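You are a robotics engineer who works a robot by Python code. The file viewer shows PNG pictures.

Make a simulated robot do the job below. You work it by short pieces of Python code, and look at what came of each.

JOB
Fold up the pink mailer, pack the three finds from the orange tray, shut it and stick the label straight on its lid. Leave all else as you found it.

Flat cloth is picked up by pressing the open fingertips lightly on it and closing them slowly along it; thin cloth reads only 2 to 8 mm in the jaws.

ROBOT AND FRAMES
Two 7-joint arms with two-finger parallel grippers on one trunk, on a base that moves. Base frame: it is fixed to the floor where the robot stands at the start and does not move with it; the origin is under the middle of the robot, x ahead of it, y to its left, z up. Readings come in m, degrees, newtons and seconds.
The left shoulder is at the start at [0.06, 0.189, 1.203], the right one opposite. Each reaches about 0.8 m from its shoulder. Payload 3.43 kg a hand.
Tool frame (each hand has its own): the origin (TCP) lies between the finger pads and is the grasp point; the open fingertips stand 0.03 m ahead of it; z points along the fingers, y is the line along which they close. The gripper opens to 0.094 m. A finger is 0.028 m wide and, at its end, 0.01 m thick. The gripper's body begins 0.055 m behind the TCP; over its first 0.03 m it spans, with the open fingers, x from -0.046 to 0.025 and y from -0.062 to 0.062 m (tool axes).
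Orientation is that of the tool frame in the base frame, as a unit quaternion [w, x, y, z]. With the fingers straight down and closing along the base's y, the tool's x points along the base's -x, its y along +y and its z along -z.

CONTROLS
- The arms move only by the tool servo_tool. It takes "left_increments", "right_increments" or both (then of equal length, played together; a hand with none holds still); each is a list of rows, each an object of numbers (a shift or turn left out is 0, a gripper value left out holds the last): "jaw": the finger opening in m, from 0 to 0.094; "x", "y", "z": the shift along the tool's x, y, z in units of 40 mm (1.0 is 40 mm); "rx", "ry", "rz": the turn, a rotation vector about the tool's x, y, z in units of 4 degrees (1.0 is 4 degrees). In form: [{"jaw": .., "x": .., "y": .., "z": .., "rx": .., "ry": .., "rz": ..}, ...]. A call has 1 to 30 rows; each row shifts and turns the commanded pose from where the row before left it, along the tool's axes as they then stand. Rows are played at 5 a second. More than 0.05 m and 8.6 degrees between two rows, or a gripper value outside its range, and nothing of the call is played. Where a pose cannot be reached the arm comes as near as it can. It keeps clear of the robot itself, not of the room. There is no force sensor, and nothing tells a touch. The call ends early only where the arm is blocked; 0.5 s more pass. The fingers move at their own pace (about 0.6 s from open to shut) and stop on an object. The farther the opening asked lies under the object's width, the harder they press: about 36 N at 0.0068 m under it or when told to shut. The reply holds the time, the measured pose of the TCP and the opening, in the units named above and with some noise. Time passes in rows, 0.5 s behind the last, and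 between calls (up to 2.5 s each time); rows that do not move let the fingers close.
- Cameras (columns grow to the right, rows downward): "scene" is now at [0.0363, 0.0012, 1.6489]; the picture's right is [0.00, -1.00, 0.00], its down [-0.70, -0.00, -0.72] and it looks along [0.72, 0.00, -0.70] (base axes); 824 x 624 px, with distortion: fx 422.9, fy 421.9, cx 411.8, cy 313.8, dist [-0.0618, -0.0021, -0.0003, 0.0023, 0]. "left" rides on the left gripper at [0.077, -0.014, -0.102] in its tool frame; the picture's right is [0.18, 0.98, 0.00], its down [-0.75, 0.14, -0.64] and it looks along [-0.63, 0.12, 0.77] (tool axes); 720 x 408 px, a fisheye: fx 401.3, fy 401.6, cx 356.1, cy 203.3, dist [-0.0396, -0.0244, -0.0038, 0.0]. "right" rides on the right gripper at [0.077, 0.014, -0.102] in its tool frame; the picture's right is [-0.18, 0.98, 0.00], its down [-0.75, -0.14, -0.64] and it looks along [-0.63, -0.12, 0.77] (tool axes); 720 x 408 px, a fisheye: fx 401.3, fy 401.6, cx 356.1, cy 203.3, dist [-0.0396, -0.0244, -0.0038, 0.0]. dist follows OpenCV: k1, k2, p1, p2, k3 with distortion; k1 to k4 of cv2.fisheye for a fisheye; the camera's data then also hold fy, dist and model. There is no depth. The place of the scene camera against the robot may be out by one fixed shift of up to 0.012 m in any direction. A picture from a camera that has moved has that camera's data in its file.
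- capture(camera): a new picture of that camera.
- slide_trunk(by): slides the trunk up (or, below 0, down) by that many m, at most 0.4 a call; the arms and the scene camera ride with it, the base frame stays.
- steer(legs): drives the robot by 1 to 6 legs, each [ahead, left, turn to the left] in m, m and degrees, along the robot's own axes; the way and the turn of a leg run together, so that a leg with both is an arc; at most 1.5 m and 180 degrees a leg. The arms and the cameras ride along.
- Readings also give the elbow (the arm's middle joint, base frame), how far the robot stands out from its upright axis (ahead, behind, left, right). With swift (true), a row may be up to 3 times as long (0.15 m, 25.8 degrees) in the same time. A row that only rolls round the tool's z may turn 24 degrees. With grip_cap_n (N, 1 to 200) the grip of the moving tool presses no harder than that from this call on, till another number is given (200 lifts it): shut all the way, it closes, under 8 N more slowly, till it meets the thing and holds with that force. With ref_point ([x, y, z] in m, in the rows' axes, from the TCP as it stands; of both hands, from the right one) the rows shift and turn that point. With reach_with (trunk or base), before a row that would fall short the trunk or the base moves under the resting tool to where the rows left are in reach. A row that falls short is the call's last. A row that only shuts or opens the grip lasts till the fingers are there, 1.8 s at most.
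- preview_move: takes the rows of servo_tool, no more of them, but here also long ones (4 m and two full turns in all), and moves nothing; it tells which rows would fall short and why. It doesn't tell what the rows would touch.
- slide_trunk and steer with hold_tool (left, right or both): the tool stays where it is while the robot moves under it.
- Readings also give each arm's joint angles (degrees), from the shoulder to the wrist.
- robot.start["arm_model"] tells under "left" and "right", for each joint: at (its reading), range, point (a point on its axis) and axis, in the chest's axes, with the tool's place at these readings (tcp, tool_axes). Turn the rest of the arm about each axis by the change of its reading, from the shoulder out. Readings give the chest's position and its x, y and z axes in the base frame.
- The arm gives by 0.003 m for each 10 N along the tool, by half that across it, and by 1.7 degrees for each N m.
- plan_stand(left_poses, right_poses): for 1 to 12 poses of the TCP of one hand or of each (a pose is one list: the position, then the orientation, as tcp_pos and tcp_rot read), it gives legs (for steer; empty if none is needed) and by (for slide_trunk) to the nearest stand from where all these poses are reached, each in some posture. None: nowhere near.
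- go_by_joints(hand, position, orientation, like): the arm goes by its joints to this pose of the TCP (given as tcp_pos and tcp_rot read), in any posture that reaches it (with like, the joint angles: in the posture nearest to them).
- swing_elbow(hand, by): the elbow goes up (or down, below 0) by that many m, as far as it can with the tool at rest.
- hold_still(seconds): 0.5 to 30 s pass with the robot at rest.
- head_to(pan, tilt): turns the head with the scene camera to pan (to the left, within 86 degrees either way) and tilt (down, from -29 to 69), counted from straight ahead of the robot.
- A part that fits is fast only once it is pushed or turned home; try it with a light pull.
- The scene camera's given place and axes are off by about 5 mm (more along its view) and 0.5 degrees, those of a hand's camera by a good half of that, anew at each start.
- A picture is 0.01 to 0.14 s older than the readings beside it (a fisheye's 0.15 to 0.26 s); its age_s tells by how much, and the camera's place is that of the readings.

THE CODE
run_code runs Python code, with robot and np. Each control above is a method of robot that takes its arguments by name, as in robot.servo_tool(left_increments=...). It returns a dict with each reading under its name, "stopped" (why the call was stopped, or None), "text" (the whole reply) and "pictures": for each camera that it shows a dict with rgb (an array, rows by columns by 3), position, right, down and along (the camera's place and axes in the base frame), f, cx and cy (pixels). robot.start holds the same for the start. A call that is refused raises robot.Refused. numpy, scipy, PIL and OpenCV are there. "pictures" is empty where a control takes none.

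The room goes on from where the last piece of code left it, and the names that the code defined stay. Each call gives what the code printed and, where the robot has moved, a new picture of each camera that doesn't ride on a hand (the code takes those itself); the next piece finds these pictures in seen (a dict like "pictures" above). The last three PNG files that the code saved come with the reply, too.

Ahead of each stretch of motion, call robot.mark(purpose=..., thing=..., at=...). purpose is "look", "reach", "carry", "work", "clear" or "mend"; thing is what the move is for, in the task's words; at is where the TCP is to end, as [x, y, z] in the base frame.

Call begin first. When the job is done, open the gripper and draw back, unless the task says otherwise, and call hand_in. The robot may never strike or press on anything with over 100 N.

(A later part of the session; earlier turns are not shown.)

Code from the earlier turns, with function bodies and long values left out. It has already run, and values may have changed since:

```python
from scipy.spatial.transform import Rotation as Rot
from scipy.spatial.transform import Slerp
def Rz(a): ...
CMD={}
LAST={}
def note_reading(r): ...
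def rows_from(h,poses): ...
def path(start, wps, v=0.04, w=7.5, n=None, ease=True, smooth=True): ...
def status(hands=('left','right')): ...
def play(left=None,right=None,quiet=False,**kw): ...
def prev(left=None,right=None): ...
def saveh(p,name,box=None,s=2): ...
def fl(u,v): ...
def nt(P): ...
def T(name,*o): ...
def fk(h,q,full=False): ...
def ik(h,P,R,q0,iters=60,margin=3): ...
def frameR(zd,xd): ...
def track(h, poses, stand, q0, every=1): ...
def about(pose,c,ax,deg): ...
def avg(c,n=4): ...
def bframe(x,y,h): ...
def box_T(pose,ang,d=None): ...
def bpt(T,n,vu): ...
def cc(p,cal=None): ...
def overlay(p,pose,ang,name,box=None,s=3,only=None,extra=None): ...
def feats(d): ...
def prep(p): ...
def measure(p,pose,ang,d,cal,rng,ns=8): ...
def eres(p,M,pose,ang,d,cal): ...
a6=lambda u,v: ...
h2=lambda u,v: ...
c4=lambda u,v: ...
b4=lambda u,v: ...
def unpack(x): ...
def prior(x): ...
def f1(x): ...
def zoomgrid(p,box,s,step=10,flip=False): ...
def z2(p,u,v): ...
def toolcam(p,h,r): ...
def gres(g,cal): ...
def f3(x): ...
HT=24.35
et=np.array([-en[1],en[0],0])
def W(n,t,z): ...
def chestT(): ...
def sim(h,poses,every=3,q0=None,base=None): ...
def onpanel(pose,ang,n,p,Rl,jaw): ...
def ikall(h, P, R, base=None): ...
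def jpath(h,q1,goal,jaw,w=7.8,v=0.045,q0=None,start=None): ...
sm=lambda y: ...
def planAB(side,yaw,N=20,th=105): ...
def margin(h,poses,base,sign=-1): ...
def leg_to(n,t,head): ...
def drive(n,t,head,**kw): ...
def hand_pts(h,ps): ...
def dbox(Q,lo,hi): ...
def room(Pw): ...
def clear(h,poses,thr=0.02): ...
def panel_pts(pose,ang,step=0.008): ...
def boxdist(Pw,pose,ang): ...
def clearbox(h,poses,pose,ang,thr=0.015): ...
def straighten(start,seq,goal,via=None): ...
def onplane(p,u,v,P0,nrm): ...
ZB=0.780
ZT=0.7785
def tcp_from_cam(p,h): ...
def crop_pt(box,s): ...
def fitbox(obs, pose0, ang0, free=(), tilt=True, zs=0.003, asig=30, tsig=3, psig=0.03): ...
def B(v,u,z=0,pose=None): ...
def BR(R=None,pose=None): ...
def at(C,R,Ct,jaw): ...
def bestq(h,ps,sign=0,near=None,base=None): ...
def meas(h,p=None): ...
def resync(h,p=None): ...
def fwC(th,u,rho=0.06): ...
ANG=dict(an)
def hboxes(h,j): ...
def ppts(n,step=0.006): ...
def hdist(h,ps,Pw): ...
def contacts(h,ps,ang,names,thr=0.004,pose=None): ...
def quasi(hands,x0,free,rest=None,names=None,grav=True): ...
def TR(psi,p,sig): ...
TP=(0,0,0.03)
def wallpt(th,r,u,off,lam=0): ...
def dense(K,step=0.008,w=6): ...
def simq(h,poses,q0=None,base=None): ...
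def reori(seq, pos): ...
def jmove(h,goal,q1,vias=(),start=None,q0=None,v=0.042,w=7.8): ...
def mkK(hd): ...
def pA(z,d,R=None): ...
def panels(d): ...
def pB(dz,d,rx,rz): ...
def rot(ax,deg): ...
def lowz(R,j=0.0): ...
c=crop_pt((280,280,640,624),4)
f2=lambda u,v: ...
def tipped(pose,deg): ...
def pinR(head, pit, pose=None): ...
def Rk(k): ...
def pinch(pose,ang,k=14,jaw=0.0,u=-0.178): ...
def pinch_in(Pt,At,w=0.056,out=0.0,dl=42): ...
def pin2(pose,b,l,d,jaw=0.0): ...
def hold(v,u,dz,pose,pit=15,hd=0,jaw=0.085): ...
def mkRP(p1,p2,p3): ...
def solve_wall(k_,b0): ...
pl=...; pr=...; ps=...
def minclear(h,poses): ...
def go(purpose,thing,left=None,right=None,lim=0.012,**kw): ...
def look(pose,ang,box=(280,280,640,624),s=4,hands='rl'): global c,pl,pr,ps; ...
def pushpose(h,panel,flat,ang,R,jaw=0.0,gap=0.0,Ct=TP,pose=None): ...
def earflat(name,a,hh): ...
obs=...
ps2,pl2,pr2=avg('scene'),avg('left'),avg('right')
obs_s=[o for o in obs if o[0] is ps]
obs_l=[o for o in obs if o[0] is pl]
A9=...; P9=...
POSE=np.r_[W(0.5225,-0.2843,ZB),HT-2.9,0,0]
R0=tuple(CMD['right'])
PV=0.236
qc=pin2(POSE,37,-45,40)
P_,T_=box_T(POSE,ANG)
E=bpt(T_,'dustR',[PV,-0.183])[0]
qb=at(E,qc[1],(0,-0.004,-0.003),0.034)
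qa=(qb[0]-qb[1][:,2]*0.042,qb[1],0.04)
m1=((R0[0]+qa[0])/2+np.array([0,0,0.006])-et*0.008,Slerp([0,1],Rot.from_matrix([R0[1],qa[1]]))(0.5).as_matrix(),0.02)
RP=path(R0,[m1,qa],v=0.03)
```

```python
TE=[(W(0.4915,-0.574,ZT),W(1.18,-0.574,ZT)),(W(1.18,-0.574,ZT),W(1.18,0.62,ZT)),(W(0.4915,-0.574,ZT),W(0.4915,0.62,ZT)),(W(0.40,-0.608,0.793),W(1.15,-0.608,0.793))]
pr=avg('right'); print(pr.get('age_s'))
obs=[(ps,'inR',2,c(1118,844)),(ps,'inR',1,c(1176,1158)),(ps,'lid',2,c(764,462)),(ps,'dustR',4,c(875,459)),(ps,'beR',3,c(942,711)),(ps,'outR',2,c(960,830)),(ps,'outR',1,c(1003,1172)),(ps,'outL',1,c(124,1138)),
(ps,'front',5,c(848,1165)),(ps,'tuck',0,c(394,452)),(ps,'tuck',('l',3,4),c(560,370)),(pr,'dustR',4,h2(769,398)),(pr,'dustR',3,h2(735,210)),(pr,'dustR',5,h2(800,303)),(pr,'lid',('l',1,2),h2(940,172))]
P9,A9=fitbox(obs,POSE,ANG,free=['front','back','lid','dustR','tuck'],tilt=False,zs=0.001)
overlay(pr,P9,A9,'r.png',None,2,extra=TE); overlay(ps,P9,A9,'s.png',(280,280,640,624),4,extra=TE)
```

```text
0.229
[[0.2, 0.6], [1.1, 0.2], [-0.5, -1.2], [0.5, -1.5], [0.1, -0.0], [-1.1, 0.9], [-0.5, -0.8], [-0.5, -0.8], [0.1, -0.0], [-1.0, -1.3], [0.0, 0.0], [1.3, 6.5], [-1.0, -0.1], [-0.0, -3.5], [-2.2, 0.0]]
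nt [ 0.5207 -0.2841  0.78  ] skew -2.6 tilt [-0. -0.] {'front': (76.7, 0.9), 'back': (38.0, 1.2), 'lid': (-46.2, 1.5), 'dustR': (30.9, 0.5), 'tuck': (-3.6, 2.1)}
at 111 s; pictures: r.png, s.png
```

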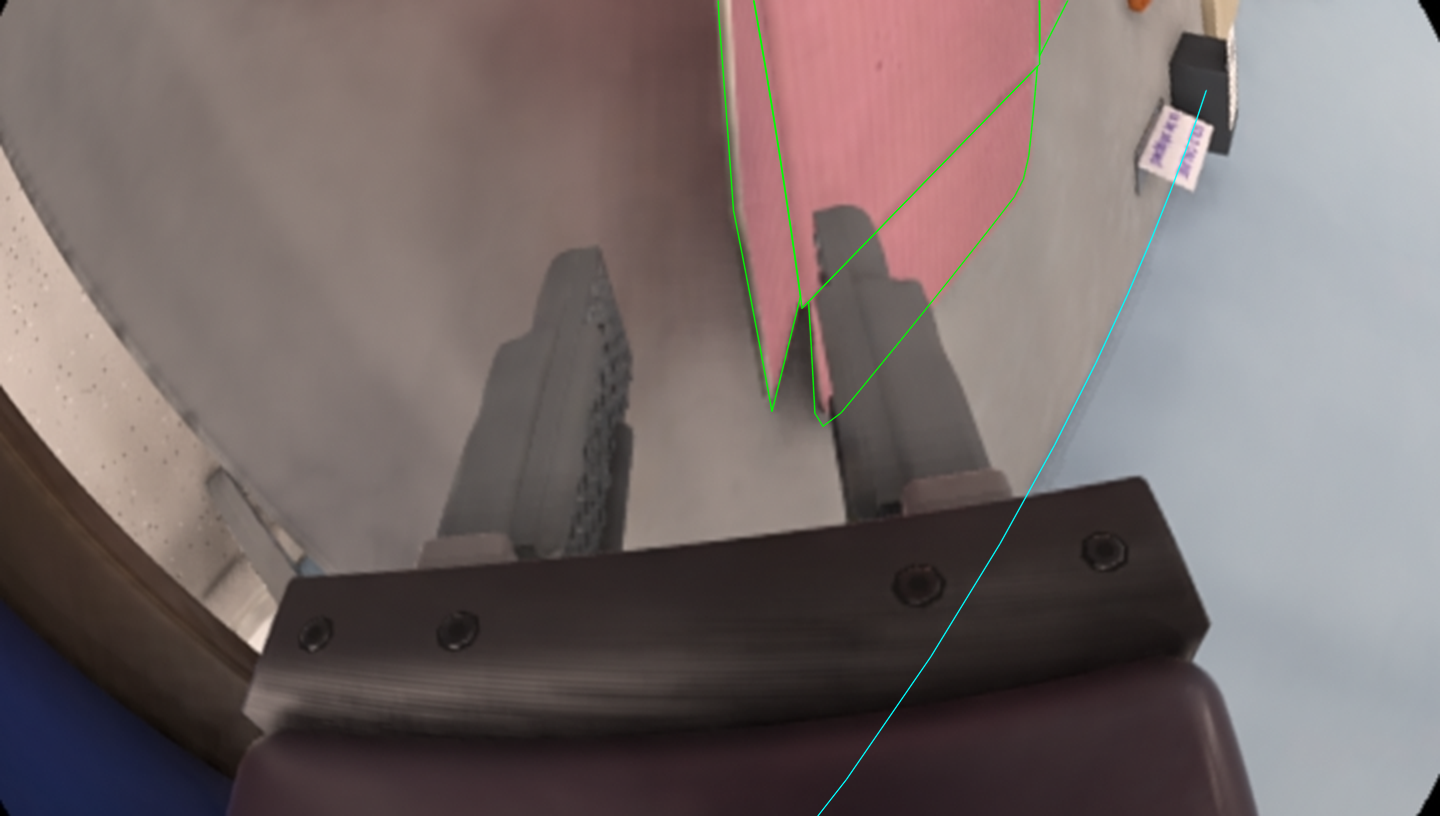

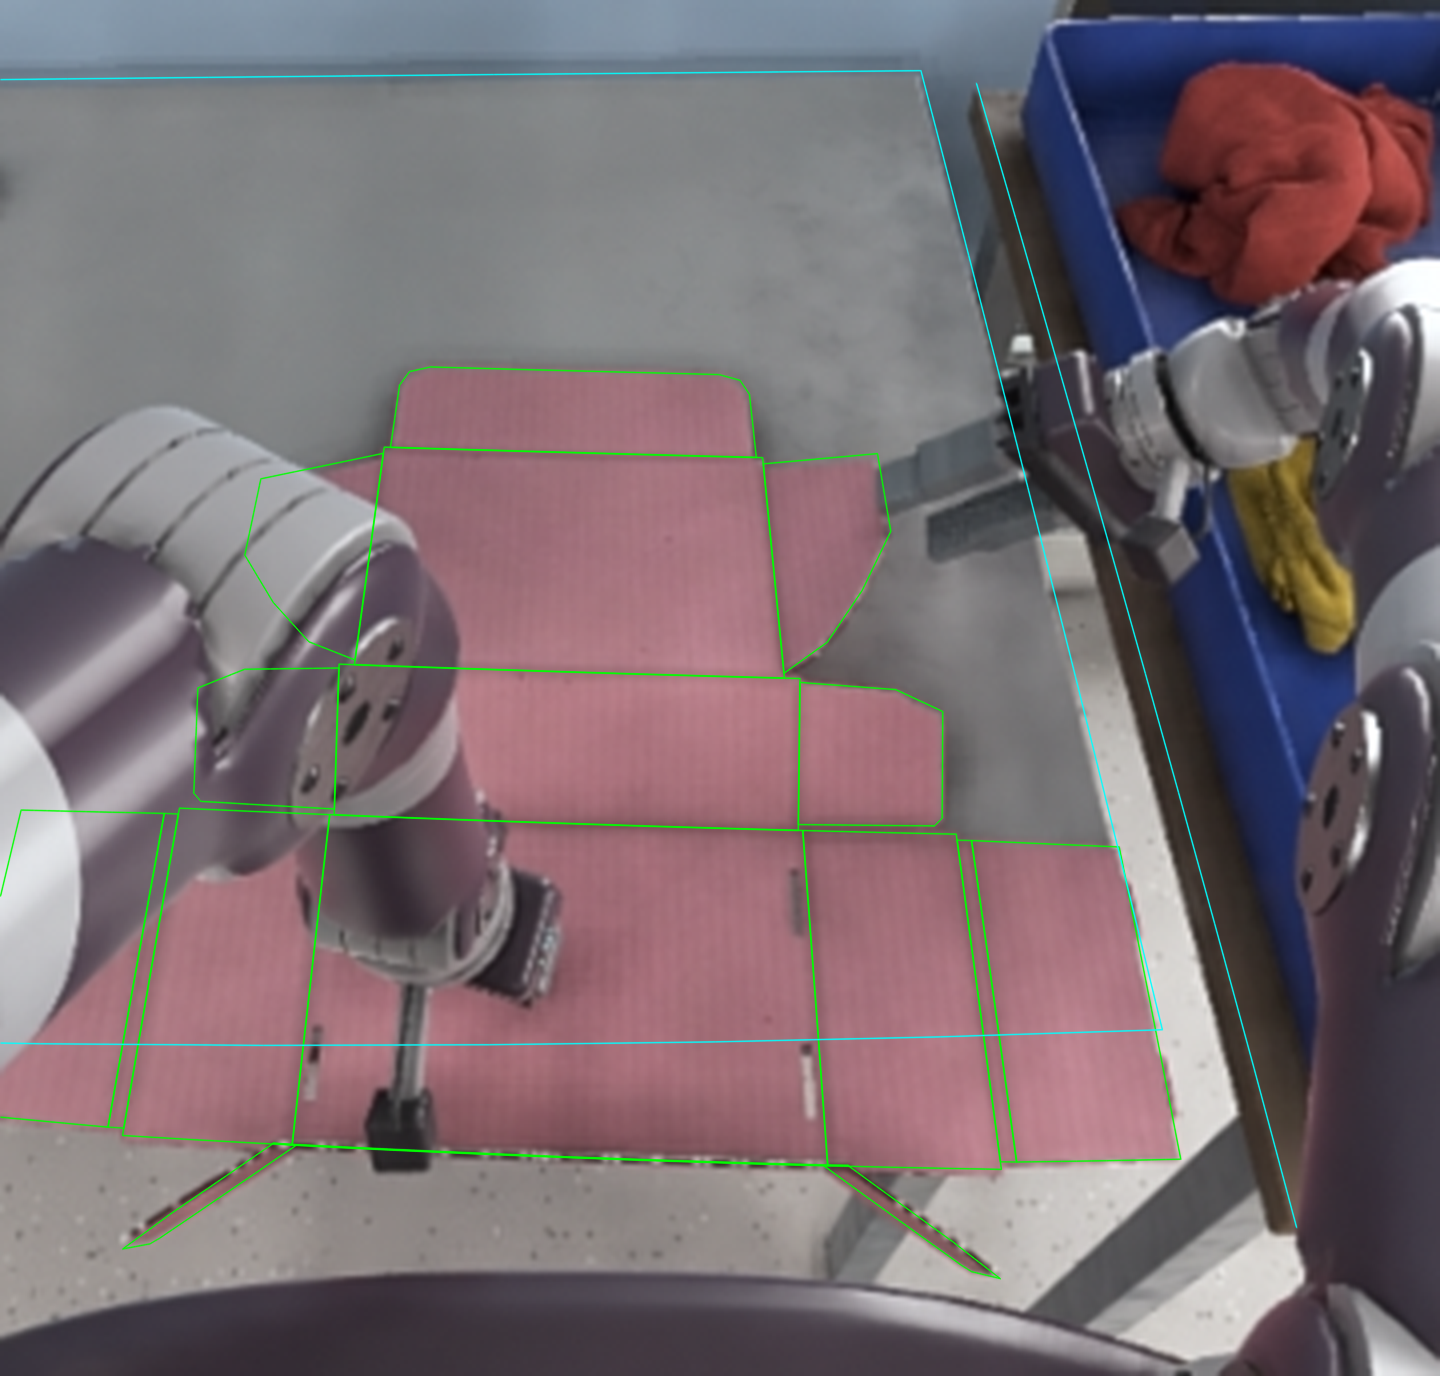

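```python
POSE=np.r_[P9[:2],ZB,P9[3],0,0]; ANG.update(back=38,lid=-46.2,dustR=31,front=76.7)
R0=tuple(CMD['right'])
qc=pin2(POSE,39,-45,40)
P_,T_=box_T(POSE,ANG); E=bpt(T_,'dustR',[PV,-0.183])[0]
qb=at(E,qc[1],(0,-0.003,-0.003),0.030)
RP=path(R0,[qb],v=0.025)+path(qb,[(qc[0],qc[1],0.006)],n=2,ease=False)+[qc]
if go('reach','pink mailer: right dust flap',right=RP):
    if 0.004<LAST['right_opening']<0.009:
        KS=[pin2(POSE,b,l,d) for b,l,d in ((52,-45,43),(65,-46,45),(78,-47,46),(90,-48,46))]
        KS[-1]=(KS[-1][0]-[0,0,0.003],KS[-1][1],0)
        go('work','pink mailer: back wall',right=path(qc,KS,v=0.03,w=7))
    look(POSE,dict(ANG,back=90,lid=-48,dustR=46))
```

```text
every row is in reach
t 112.4 rows 6
right pos [ 0.8579 -0.1157  0.865 ] err mm [-1.4 -1.4  1.3] rot err [ 0.2  0.6 -0.2] jaw 0.0021 q [18.1, 79.4, 11.7, 54.3, -124.1, -64.4, 131.0]
at 112 s; pictures: scene, s.png, r.png, l.png
```

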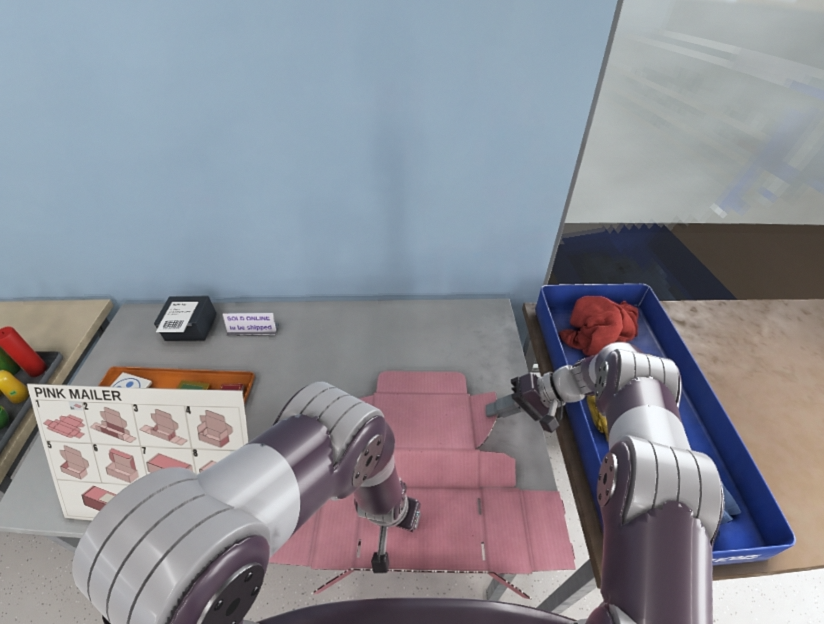

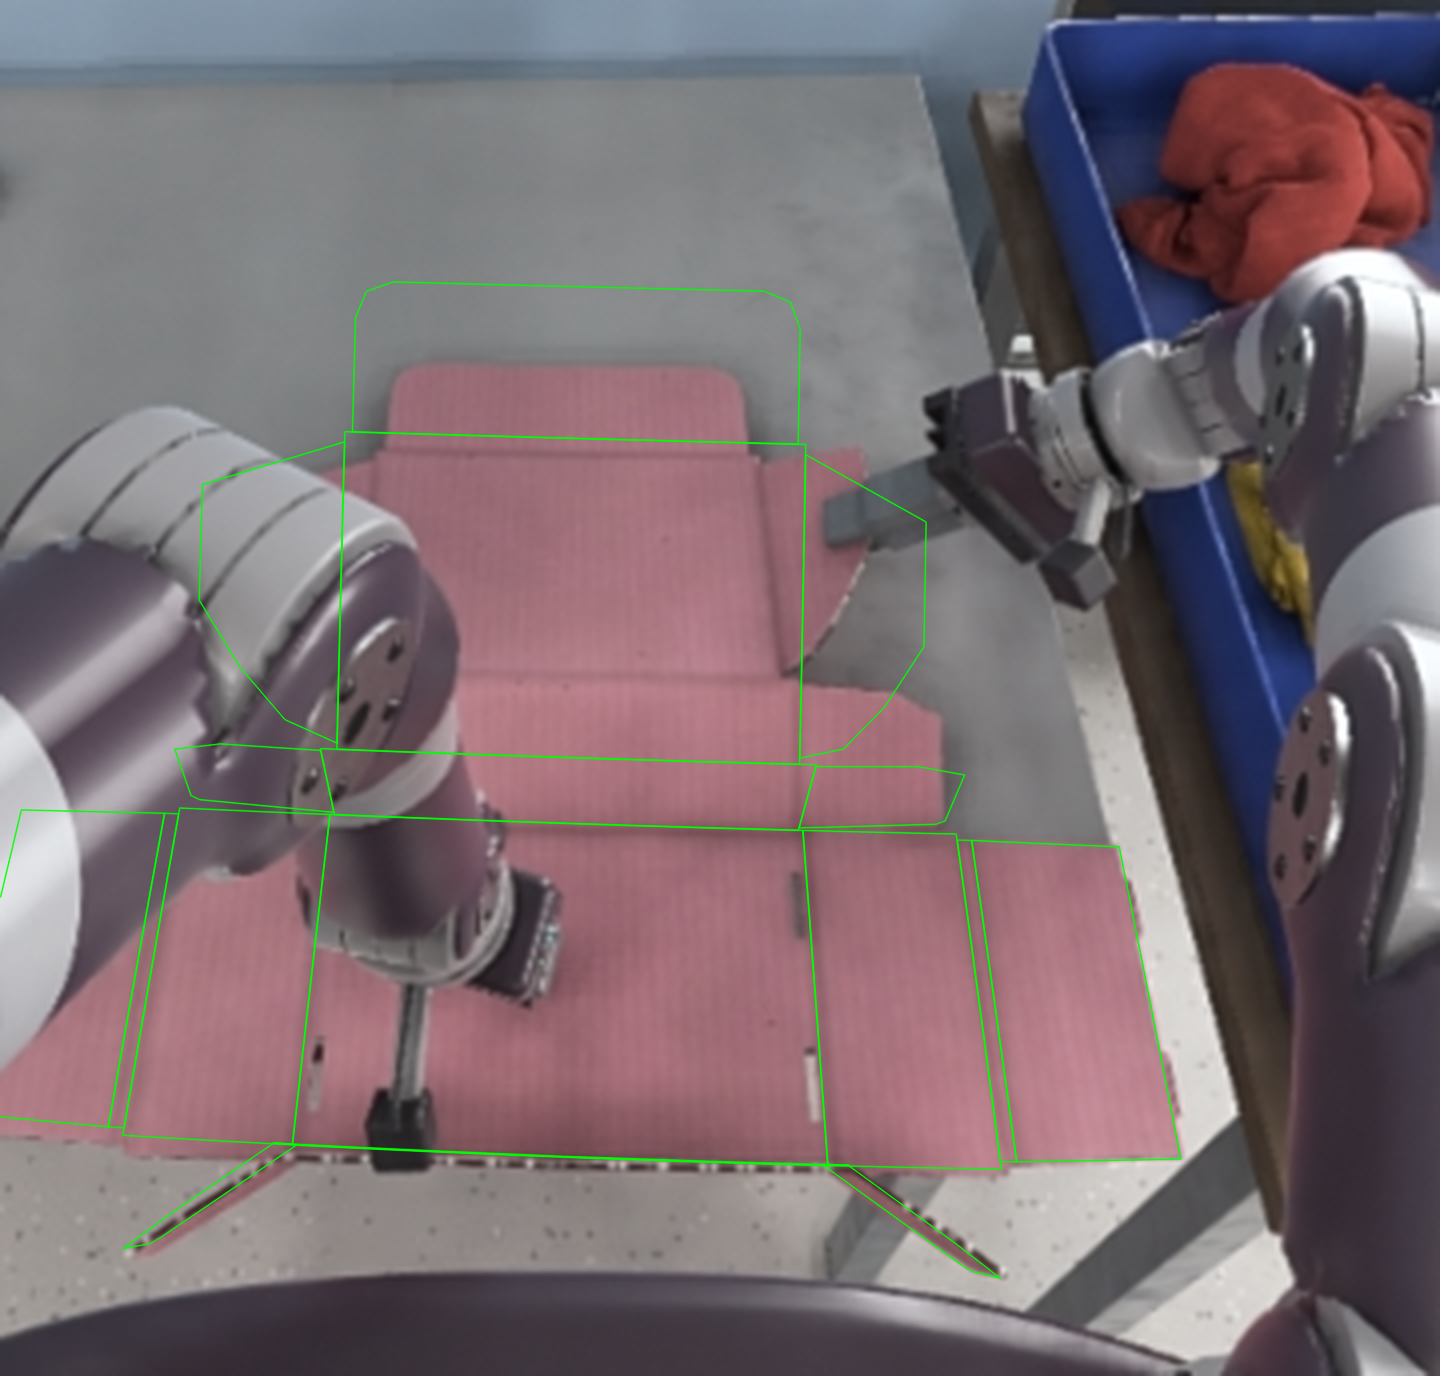

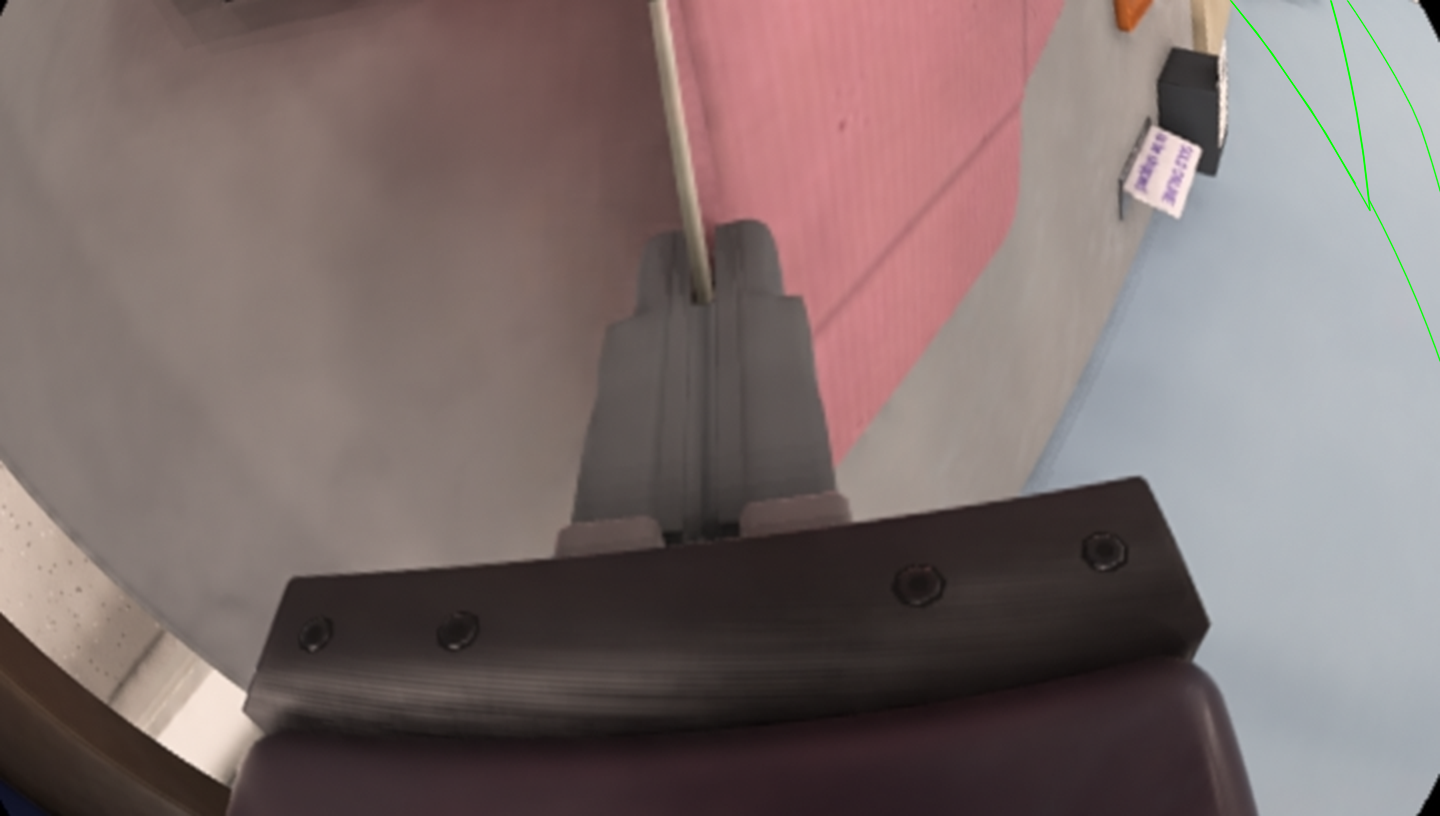

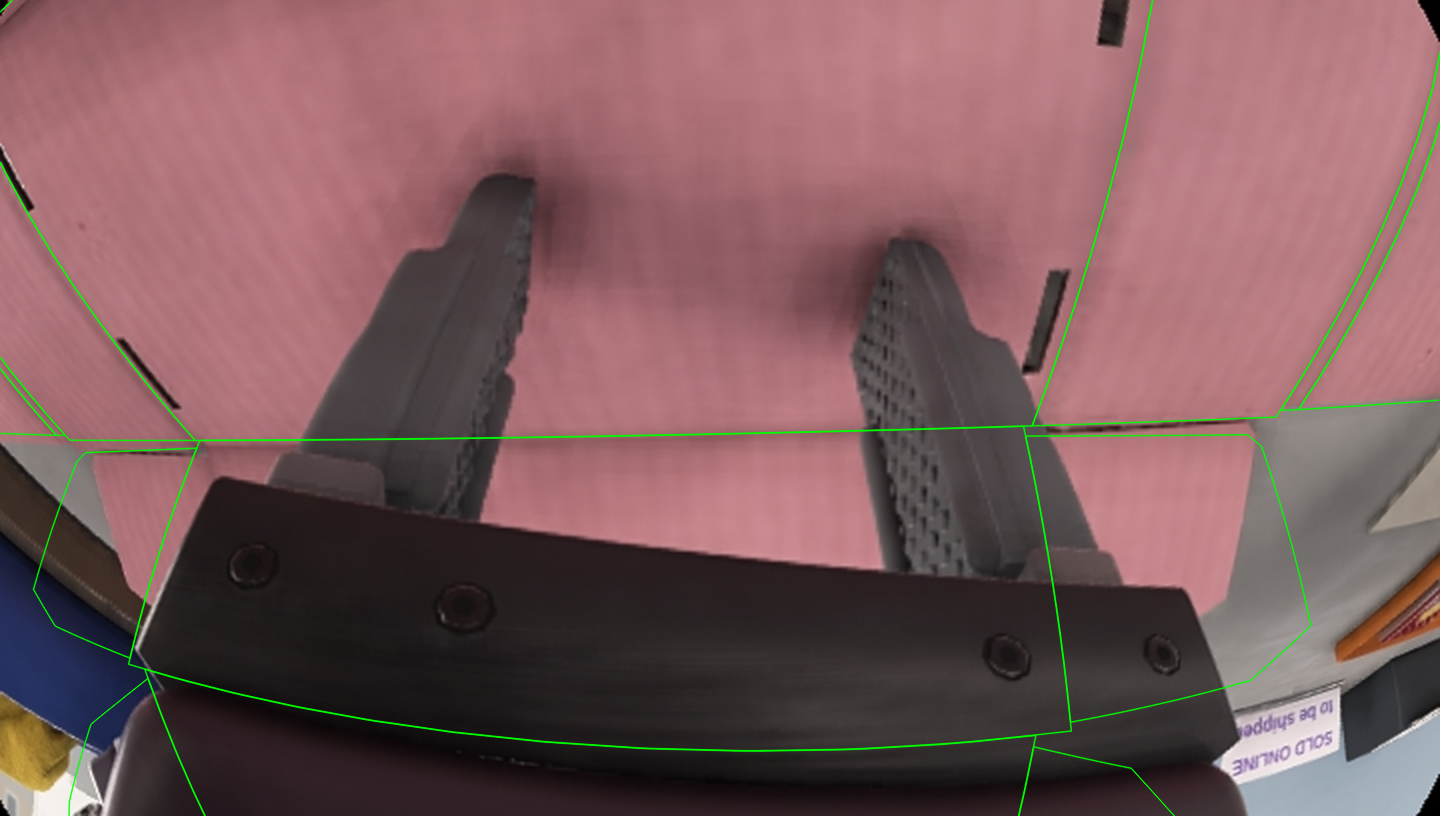

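```python
obs=[(ps,'inR',2,c(1117,846)),(ps,'inR',1,c(1176,1159)),(ps,'lid',2,c(759,457)),(ps,'dustR',4,c(863,449)),(ps,'beR',3,c(941,715)),(ps,'outR',1,c(1007,1174)),(ps,'outL',1,c(126,1153)),(ps,'lid',3,c(783,674)),
(ps,'front',5,c(851,1168)),(ps,'tuck',0,c(387,452)),(pr,'dustR',3,h2(703,303)),(pr,'dustR',('l',2,3),h2(675,130)),(pr,'lid',('l',1,2),h2(920,206)),(pr,'lid',('l',2,3),h2(700,80)),(pl,'beR',1,h2(97,452)),(pl,'beL',1,h2(1248,423))]
P9,A9=fitbox(obs,POSE,dict(ANG,dustR=40),free=['front','back','lid','dustR'],tilt=False,zs=0.001)
POSE=np.r_[P9[:2],ZB,P9[3],0,0]
P_,T_=box_T(P9,A9); m=meas('right',pr); Rf,tf=T_['dustR']
print(Rf.T@(m[0]-tf), Rot.from_matrix((Rf.T@m[1])@Rk(6).T).as_rotvec(degrees=True))
R0=tuple(CMD['right']); L0=tuple(CMD['left'])
GP=Rf.T@(R0[0]-tf); GR=Rf.T@R0[1]
KS=[pin2(POSE,b,l,d) for b,l,d in ((52,-46,43),(65,-47,45),(78,-48,46),(90,-48,46))]
KS[-1]=(KS[-1][0]-[0,0,0.003],KS[-1][1],0)
ld=(L0[0]-[0,0,0.005],L0[1],L0[2])
if go('work','pink mailer: back wall',left=[ld],right=[R0]+path(R0,KS,v=0.03,w=7)): look(POSE,dict(ANG,back=90,lid=-48,dustR=46))
```

```text
[[-0.3, 0.2], [0.7, -0.1], [0.3, 1.6], [1.8, 0.4], [0.6, 0.5], [-1.8, -1.0], [-1.3, -2.8], [0.3, 3.3], [-0.8, 0.0], [-1.0, 0.7], [-0.2, 13.7], [0.7, 0.0], [-0.1, 0.0], [-1.5, 0.0], [-2.7, -4.1], [0.3, -2.5]]
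nt [ 0.5192 -0.2832  0.779 ] skew -2.3 tilt [-0.  0.] {'front': (76.5, 0.9), 'back': (47.9, 1.0), 'lid': (-56.3, 1.0), 'dustR': (37.2, 0.4)}
[ 0.2415 -0.1806  0.0005] [-2.2261 -1.2042 -1.6543]
every row is in reach
t 114.8 rows 10
left pos [0.5842 0.0052 0.8142] err mm [-0.3 -0.6  3.6] rot err [ 0.2 -0.6  0.1] jaw 0.0625 q [-30.0, 26.9, 76.5, 71.5, 18.6, -8.8, -6.8]
right pos [ 0.7518 -0.1511  0.9479] err mm [-2.  -1.2 -0.3] rot err [ 0.2 -0.1 -0.4] jaw 0.0022 q [25.2, 31.4, 57.3, 92.4, -69.8, -63.1, 30.9]
at 115 s; pictures: scene, s.png, r.png, l.png
```

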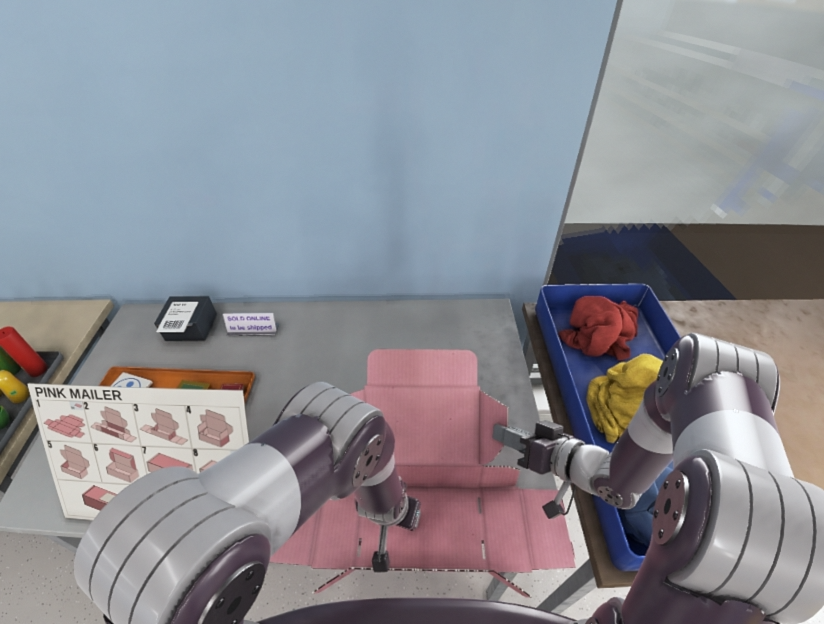

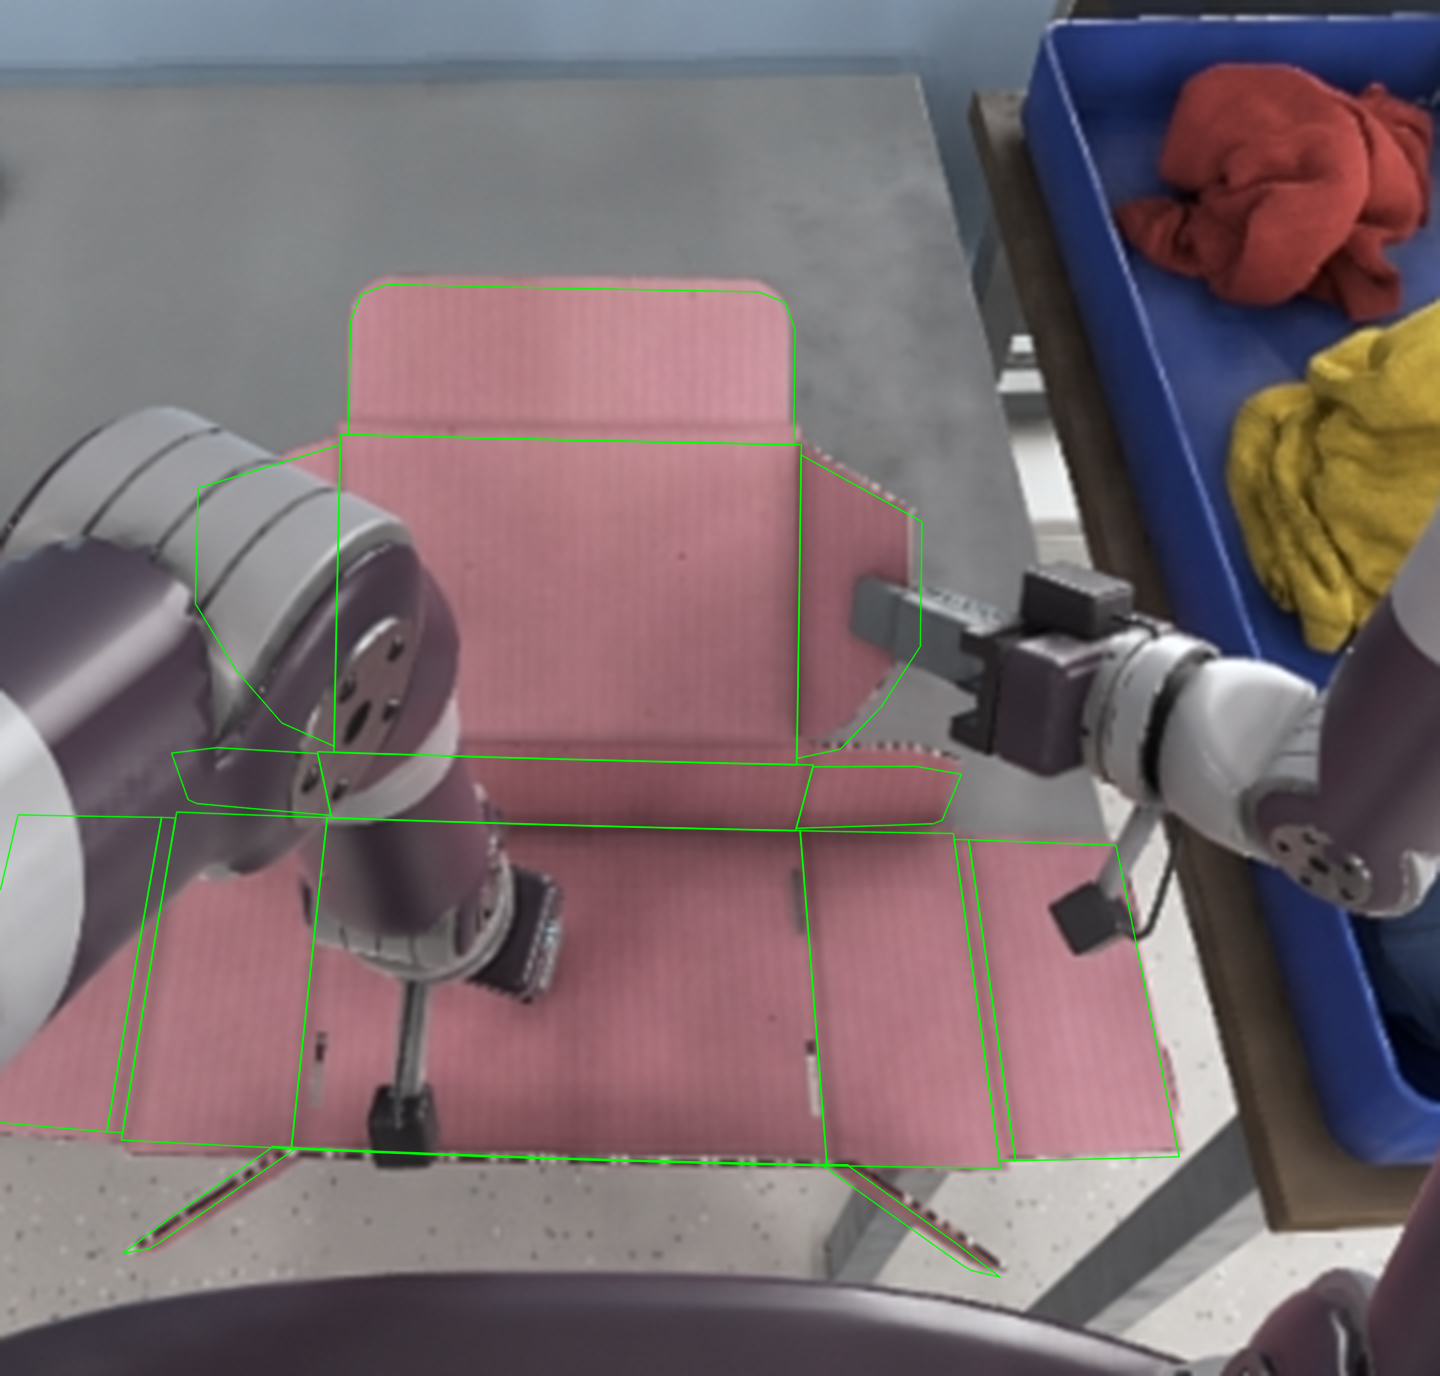

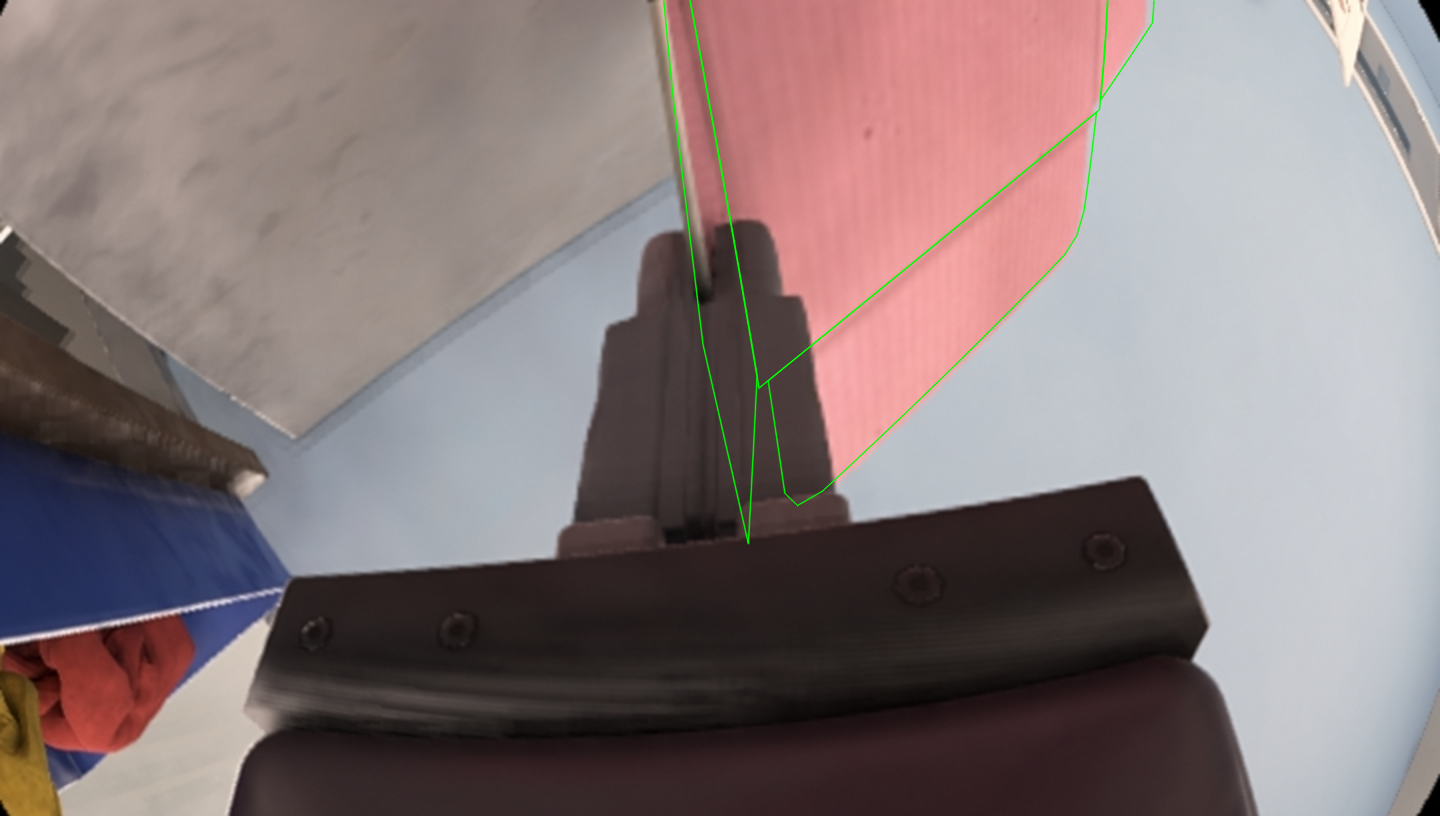

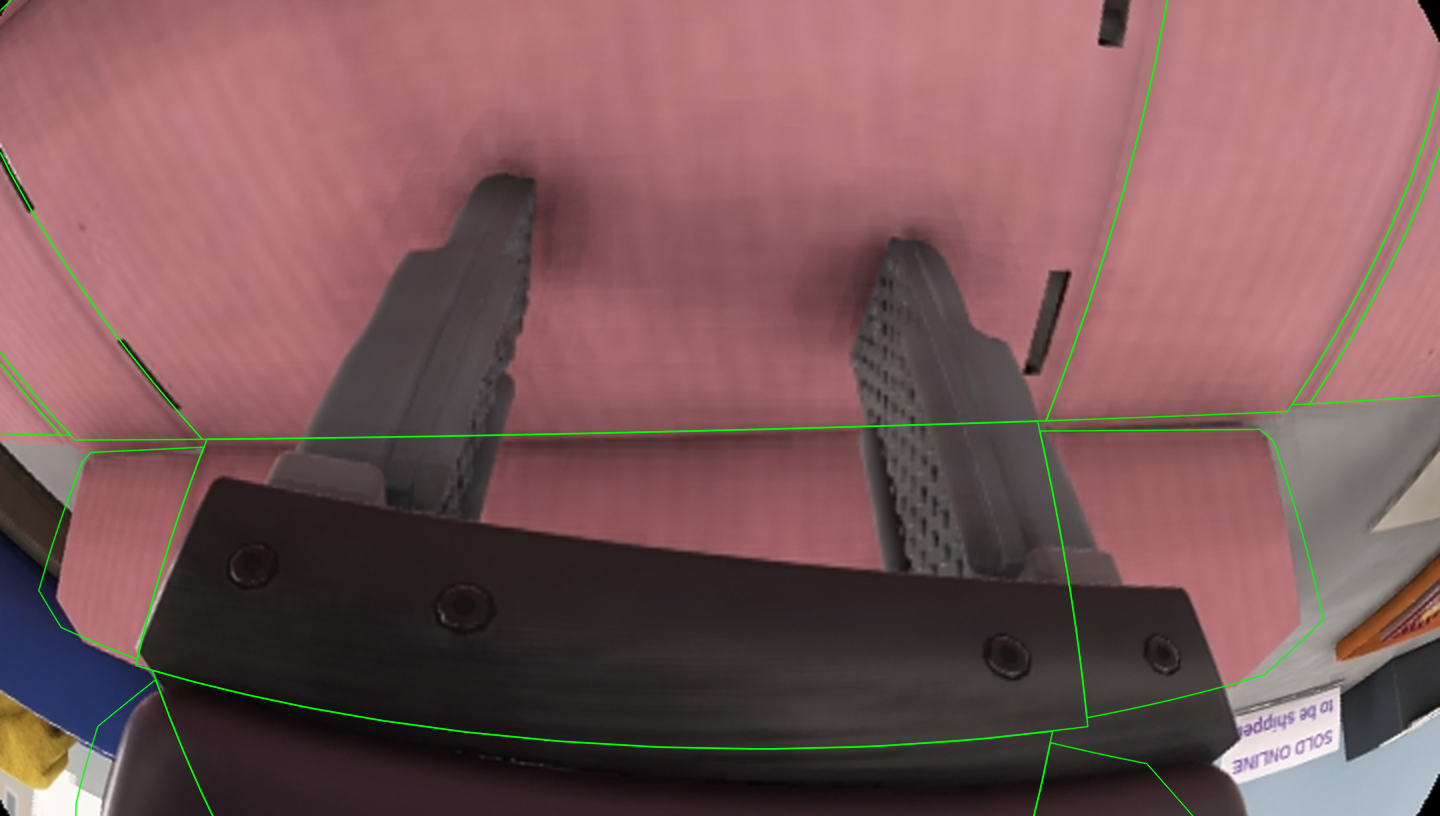

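```python
obs=[(ps,'inR',2,c(1117,843)),(ps,'inR',1,c(1176,1156)),(ps,'lid',2,c(801,430)),(ps,'dustR',4,c(911,511)),(ps,'beR',3,c(957,757)),(ps,'outR',1,c(1007,1171)),(ps,'outL',1,c(130,1152)),(ps,'lid',3,c(803,744)),
(ps,'front',5,c(853,1165)),(ps,'tuck',0,c(347,421)),(pr,'dustR',('l',2,3),h2(678,130)),(pr,'lid',('l',1,2),h2(950,240)),(pr,'lid',('l',2,3),h2(704,80)),(pl,'beR',1,h2(92,455)),(pl,'beL',1,h2(1262,432)),(pl,'beL',3,h2(1300,622)),(pl,'beR',3,h2(58,600)),(pl,'floor',('l',1,2),h2(700,438))]
P9,A9=fitbox(obs,POSE,dict(ANG,back=83,lid=-42,dustR=46),free=['front','back','lid','dustR','beR','beL'],tilt=False,zs=0.001)
POSE=np.r_[P9[:2],ZB,P9[3],0,0]; ANG.update({k:A9[k] for k in ('front','back','lid','dustR','beR','beL')})
P_,T_=box_T(P9,A9); Rf,tf=T_['dustR']; R0=tuple(CMD['right']); L0=tuple(CMD['left'])
GP=Rf.T@(R0[0]-tf); GR=Rf.T@R0[1]; print(GP,Rot.from_matrix(GR@Rk(6).T).as_rotvec(degrees=True))
def earR(name,ang,pose=None,lean=0):
    # tool straight down the ear, closing across it; x (camera) points to the ear's tip
    P_,T_=box_T(POSE if pose is None else pose,ang); s=1 if name[-1]=='L' else -1; g=1 if name[0]=='b' else -1
    k=np.radians(lean); return T_[name][0]@frameR([-g*np.cos(k),-s*np.sin(k),0],[-g*np.sin(k),s*np.cos(k),0])
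def earpin(name,ang,a=0.042,tiph=0.033,jaw=0.0,yoff=0.0,lean=0,pose=None):
    P_,T_=box_T(POSE if pose is None else pose,ang); R_=earR(name,ang,pose,lean)
    return at(bpt(T_,name,earflat(name,a,tiph))[0]+T_[name][0][:,2]*yoff,R_,TP,jaw)
A90=dict(ANG,back=90,lid=-48)
e0=earpin('beL',A90,jaw=0.05,yoff=0.015); eu=(e0[0]+np.array([0,0,0.055]),e0[1],0.05)
print(nt(e0[0]),np.round(BR().T@e0[1],2),contacts('left',e0,A90,['beL','dustL','lid','back'],0.015))
l1=(L0[0]+np.array([0,0,0.05]),Slerp([0,1],Rot.from_matrix([L0[1],e0[1]]))(0.2).as_matrix(),0.06)
l2_=(B(0.025,0.12,0.125),Slerp([0,1],Rot.from_matrix([L0[1],e0[1]]))(0.6).as_matrix(),0.055)
LP=path(L0,[l1,l2_,eu],v=0.04)
for p_ in LP: print(np.round(BR().T@(p_[0]-POSE[:3]),3),contacts('left',p_,A90,['beL','dustL','lid','back','front'],0.015))
fold=[earpin('beL',dict(A90,beL=e),jaw=j,yoff=max(0,j/2-0.004)) for e,j in ((5,0.045),(20,0.03),(40,0.012),(60,0),(90,0))]
Q,w_=simq('left',LP+[e0]+dense([e0]+fold,0.02,7)); print(w_,np.round(Q[::3])); clear('left',LP+[e0]+fold,0.05)
```

```text
[[-0.6, 0.2], [1.2, -0.1], [-1.1, -0.0], [0.7, -0.7], [-0.2, -0.3], [-1.2, -0.5], [-2.4, -0.6], [-2.5, 0.6], [-0.7, 0.0], [-0.7, 0.6], [0.1, 0.0], [0.7, 0.0], [3.6, 0.0], [0.7, -0.2], [-2.2, -0.5], [2.7, 4.4], [-1.3, 0.9], [-5.6, 0.0]]
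nt [ 0.5166 -0.2831  0.7811] skew -1.7 tilt [-0. -0.] {'front': (77.5, 0.9), 'back': (82.2, 0.7), 'lid': (-38.7, 0.8), 'dustR': (48.4, 0.7), 'beR': (-4.5, 0.7), 'beL': (-7.4, 1.1)}
[ 0.2362 -0.1816 -0.0031] [-0.6876 -0.324  -0.9224]
[ 0.5916 -0.1207  0.843 ] [[ 0.13  0.99 -0.  ]
 [ 0.99 -0.13  0.  ]
 [-0.   -0.   -1.  ]] {'beL:tip': 10.0, 'beL:shank': 10.0, 'dustL:body': 3.0, 'dustL:shank': -6.8, 'lid:body': 8.4}
[0.017 0.048 0.045] {}
[0.017 0.048 0.069] {}
[0.017 0.049 0.086] {}
[0.017 0.06  0.1  ] {}
[0.018 0.08  0.113] {}
[0.02  0.102 0.121] {}
[0.025 0.119 0.125] {}
[0.031 0.132 0.125] {}
[0.04  0.143 0.124] {'dustL:tip': 13.6}
[0.051 0.153 0.123] {'dustL:tip': 6.2}
[0.064 0.161 0.12 ] {'dustL:tip': -1.7, 'dustL:shank': 8.9}
[0.07  0.165 0.118] {'dustL:tip': -3.6, 'dustL:shank': 3.1}
0.07804027088969263 [[-29.  25.  75.  73.  16.  -6. -10.]
 [-25.   9.  81.  75.  10.   6. -29.]
 [-13.  -1.  86.  73.  10.  17. -62.]
 [ -8.   6.  83.  66.   3.  24. -84.]
 [ -6.  24.  80.  53.   0.  23. -93.]
 [ -7.  21.  82.  55.   0.  21. -75.]
 [ -8.  21.  83.  56.   0.  21. -57.]
 [ -9.  20.  83.  57.   0.  20. -36.]
 [-11.  19.  84.  58.   0.  19. -15.]
 [-14.  19.  84.  58.   0.  19.   6.]]
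clear left {('table', 'finger'): (0.0167, 0), ('sheet', 'body'): (0.0315, 12)}
at 115 s; pictures: none, as the robot has not moved
```

```python
def fork(name,ang,et_,w,gap,a=0.058,tiph=0.033,pose=None):
    P_,T_=box_T(POSE if pose is None else pose,ang); R_=earR(name,dict(ang,**{name:et_}),pose); N=-T_[name][0][:,2]; sg=np.sign(R_[:,1]@N)
    X=bpt(T_,name,earflat(name,a,tiph))[0]+N*(0.0012+gap+0.014*abs(np.sin(np.radians(et_-ang[name]))))
    return at(X,R_,(0,sg*w/2,0.03),w)
A90=dict(ANG,back=90,lid=-47,beL=-6)
e0=fork('beL',A90,10,0.046,0.006,a=0.062); eu=(e0[0]+np.array([0,0,0.058])+BR()@np.array([-0.004,0.002,0]),e0[1],0.046)
print(contacts('left',e0,A90,['beL','dustL','lid','back'],0.015),contacts('left',eu,A90,['beL','dustL','lid','back'],0.015))
l1=(L0[0]+np.array([0,0,0.05]),Slerp([0,1],Rot.from_matrix([L0[1],e0[1]]))(0.25).as_matrix(),0.06)
l2_=(B(0.025,0.13,0.125),Slerp([0,1],Rot.from_matrix([L0[1],e0[1]]))(0.65).as_matrix(),0.052)
LP=path(L0,[l1,l2_,eu],v=0.04)
print([contacts('left',p_,A90,['beL','dustL','lid','back','front'],0.012) for p_ in LP]); clear('left',LP+[e0],0.05)
r1=pin2(POSE,91,-48,47); r1=(r1[0]-[0,0,0.003],r1[1],0)
RP=path(R0,[r1],n=3,ease=False); LP=[L0,L0]+LP
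if go('reach','pink mailer: left back ear',left=LP,right=RP,main='left'): look(POSE,A90)
```

```text
{'beL:tip': 7.2, 'beL:shank': 7.2, 'dustL:body': -2.9, 'dustL:shank': 1.6} {'dustL:tip': 8.8, 'dustL:shank': 6.2}
[{}, {}, {}, {}, {}, {}, {}, {}, {'dustL:tip': 11.6}, {'dustL:tip': 8.8, 'dustL:shank': 6.2}]
clear left {('table', 'finger'): (0.0161, 0), ('sheet', 'body'): (0.023, 10)}
every row is in reach
t 117.7 rows 12
left pos [0.5808 0.1476 0.9008] err mm [-2.4 -0.3 -0.2] rot err [ 0.1 -0.5  0.2] jaw 0.0464 q [-3.7, 12.8, 73.5, 69.1, 0.3, 24.1, -78.0]
right pos [ 0.7427 -0.1578  0.9468] err mm [-2.  -2.8  3. ] rot err [0.7 0.3 0.1] jaw 0.0022 q [27.4, 32.8, 55.5, 93.9, -73.8, -64.2, 31.5]
at 118 s; pictures: scene, s.png, r.png, l.png
```

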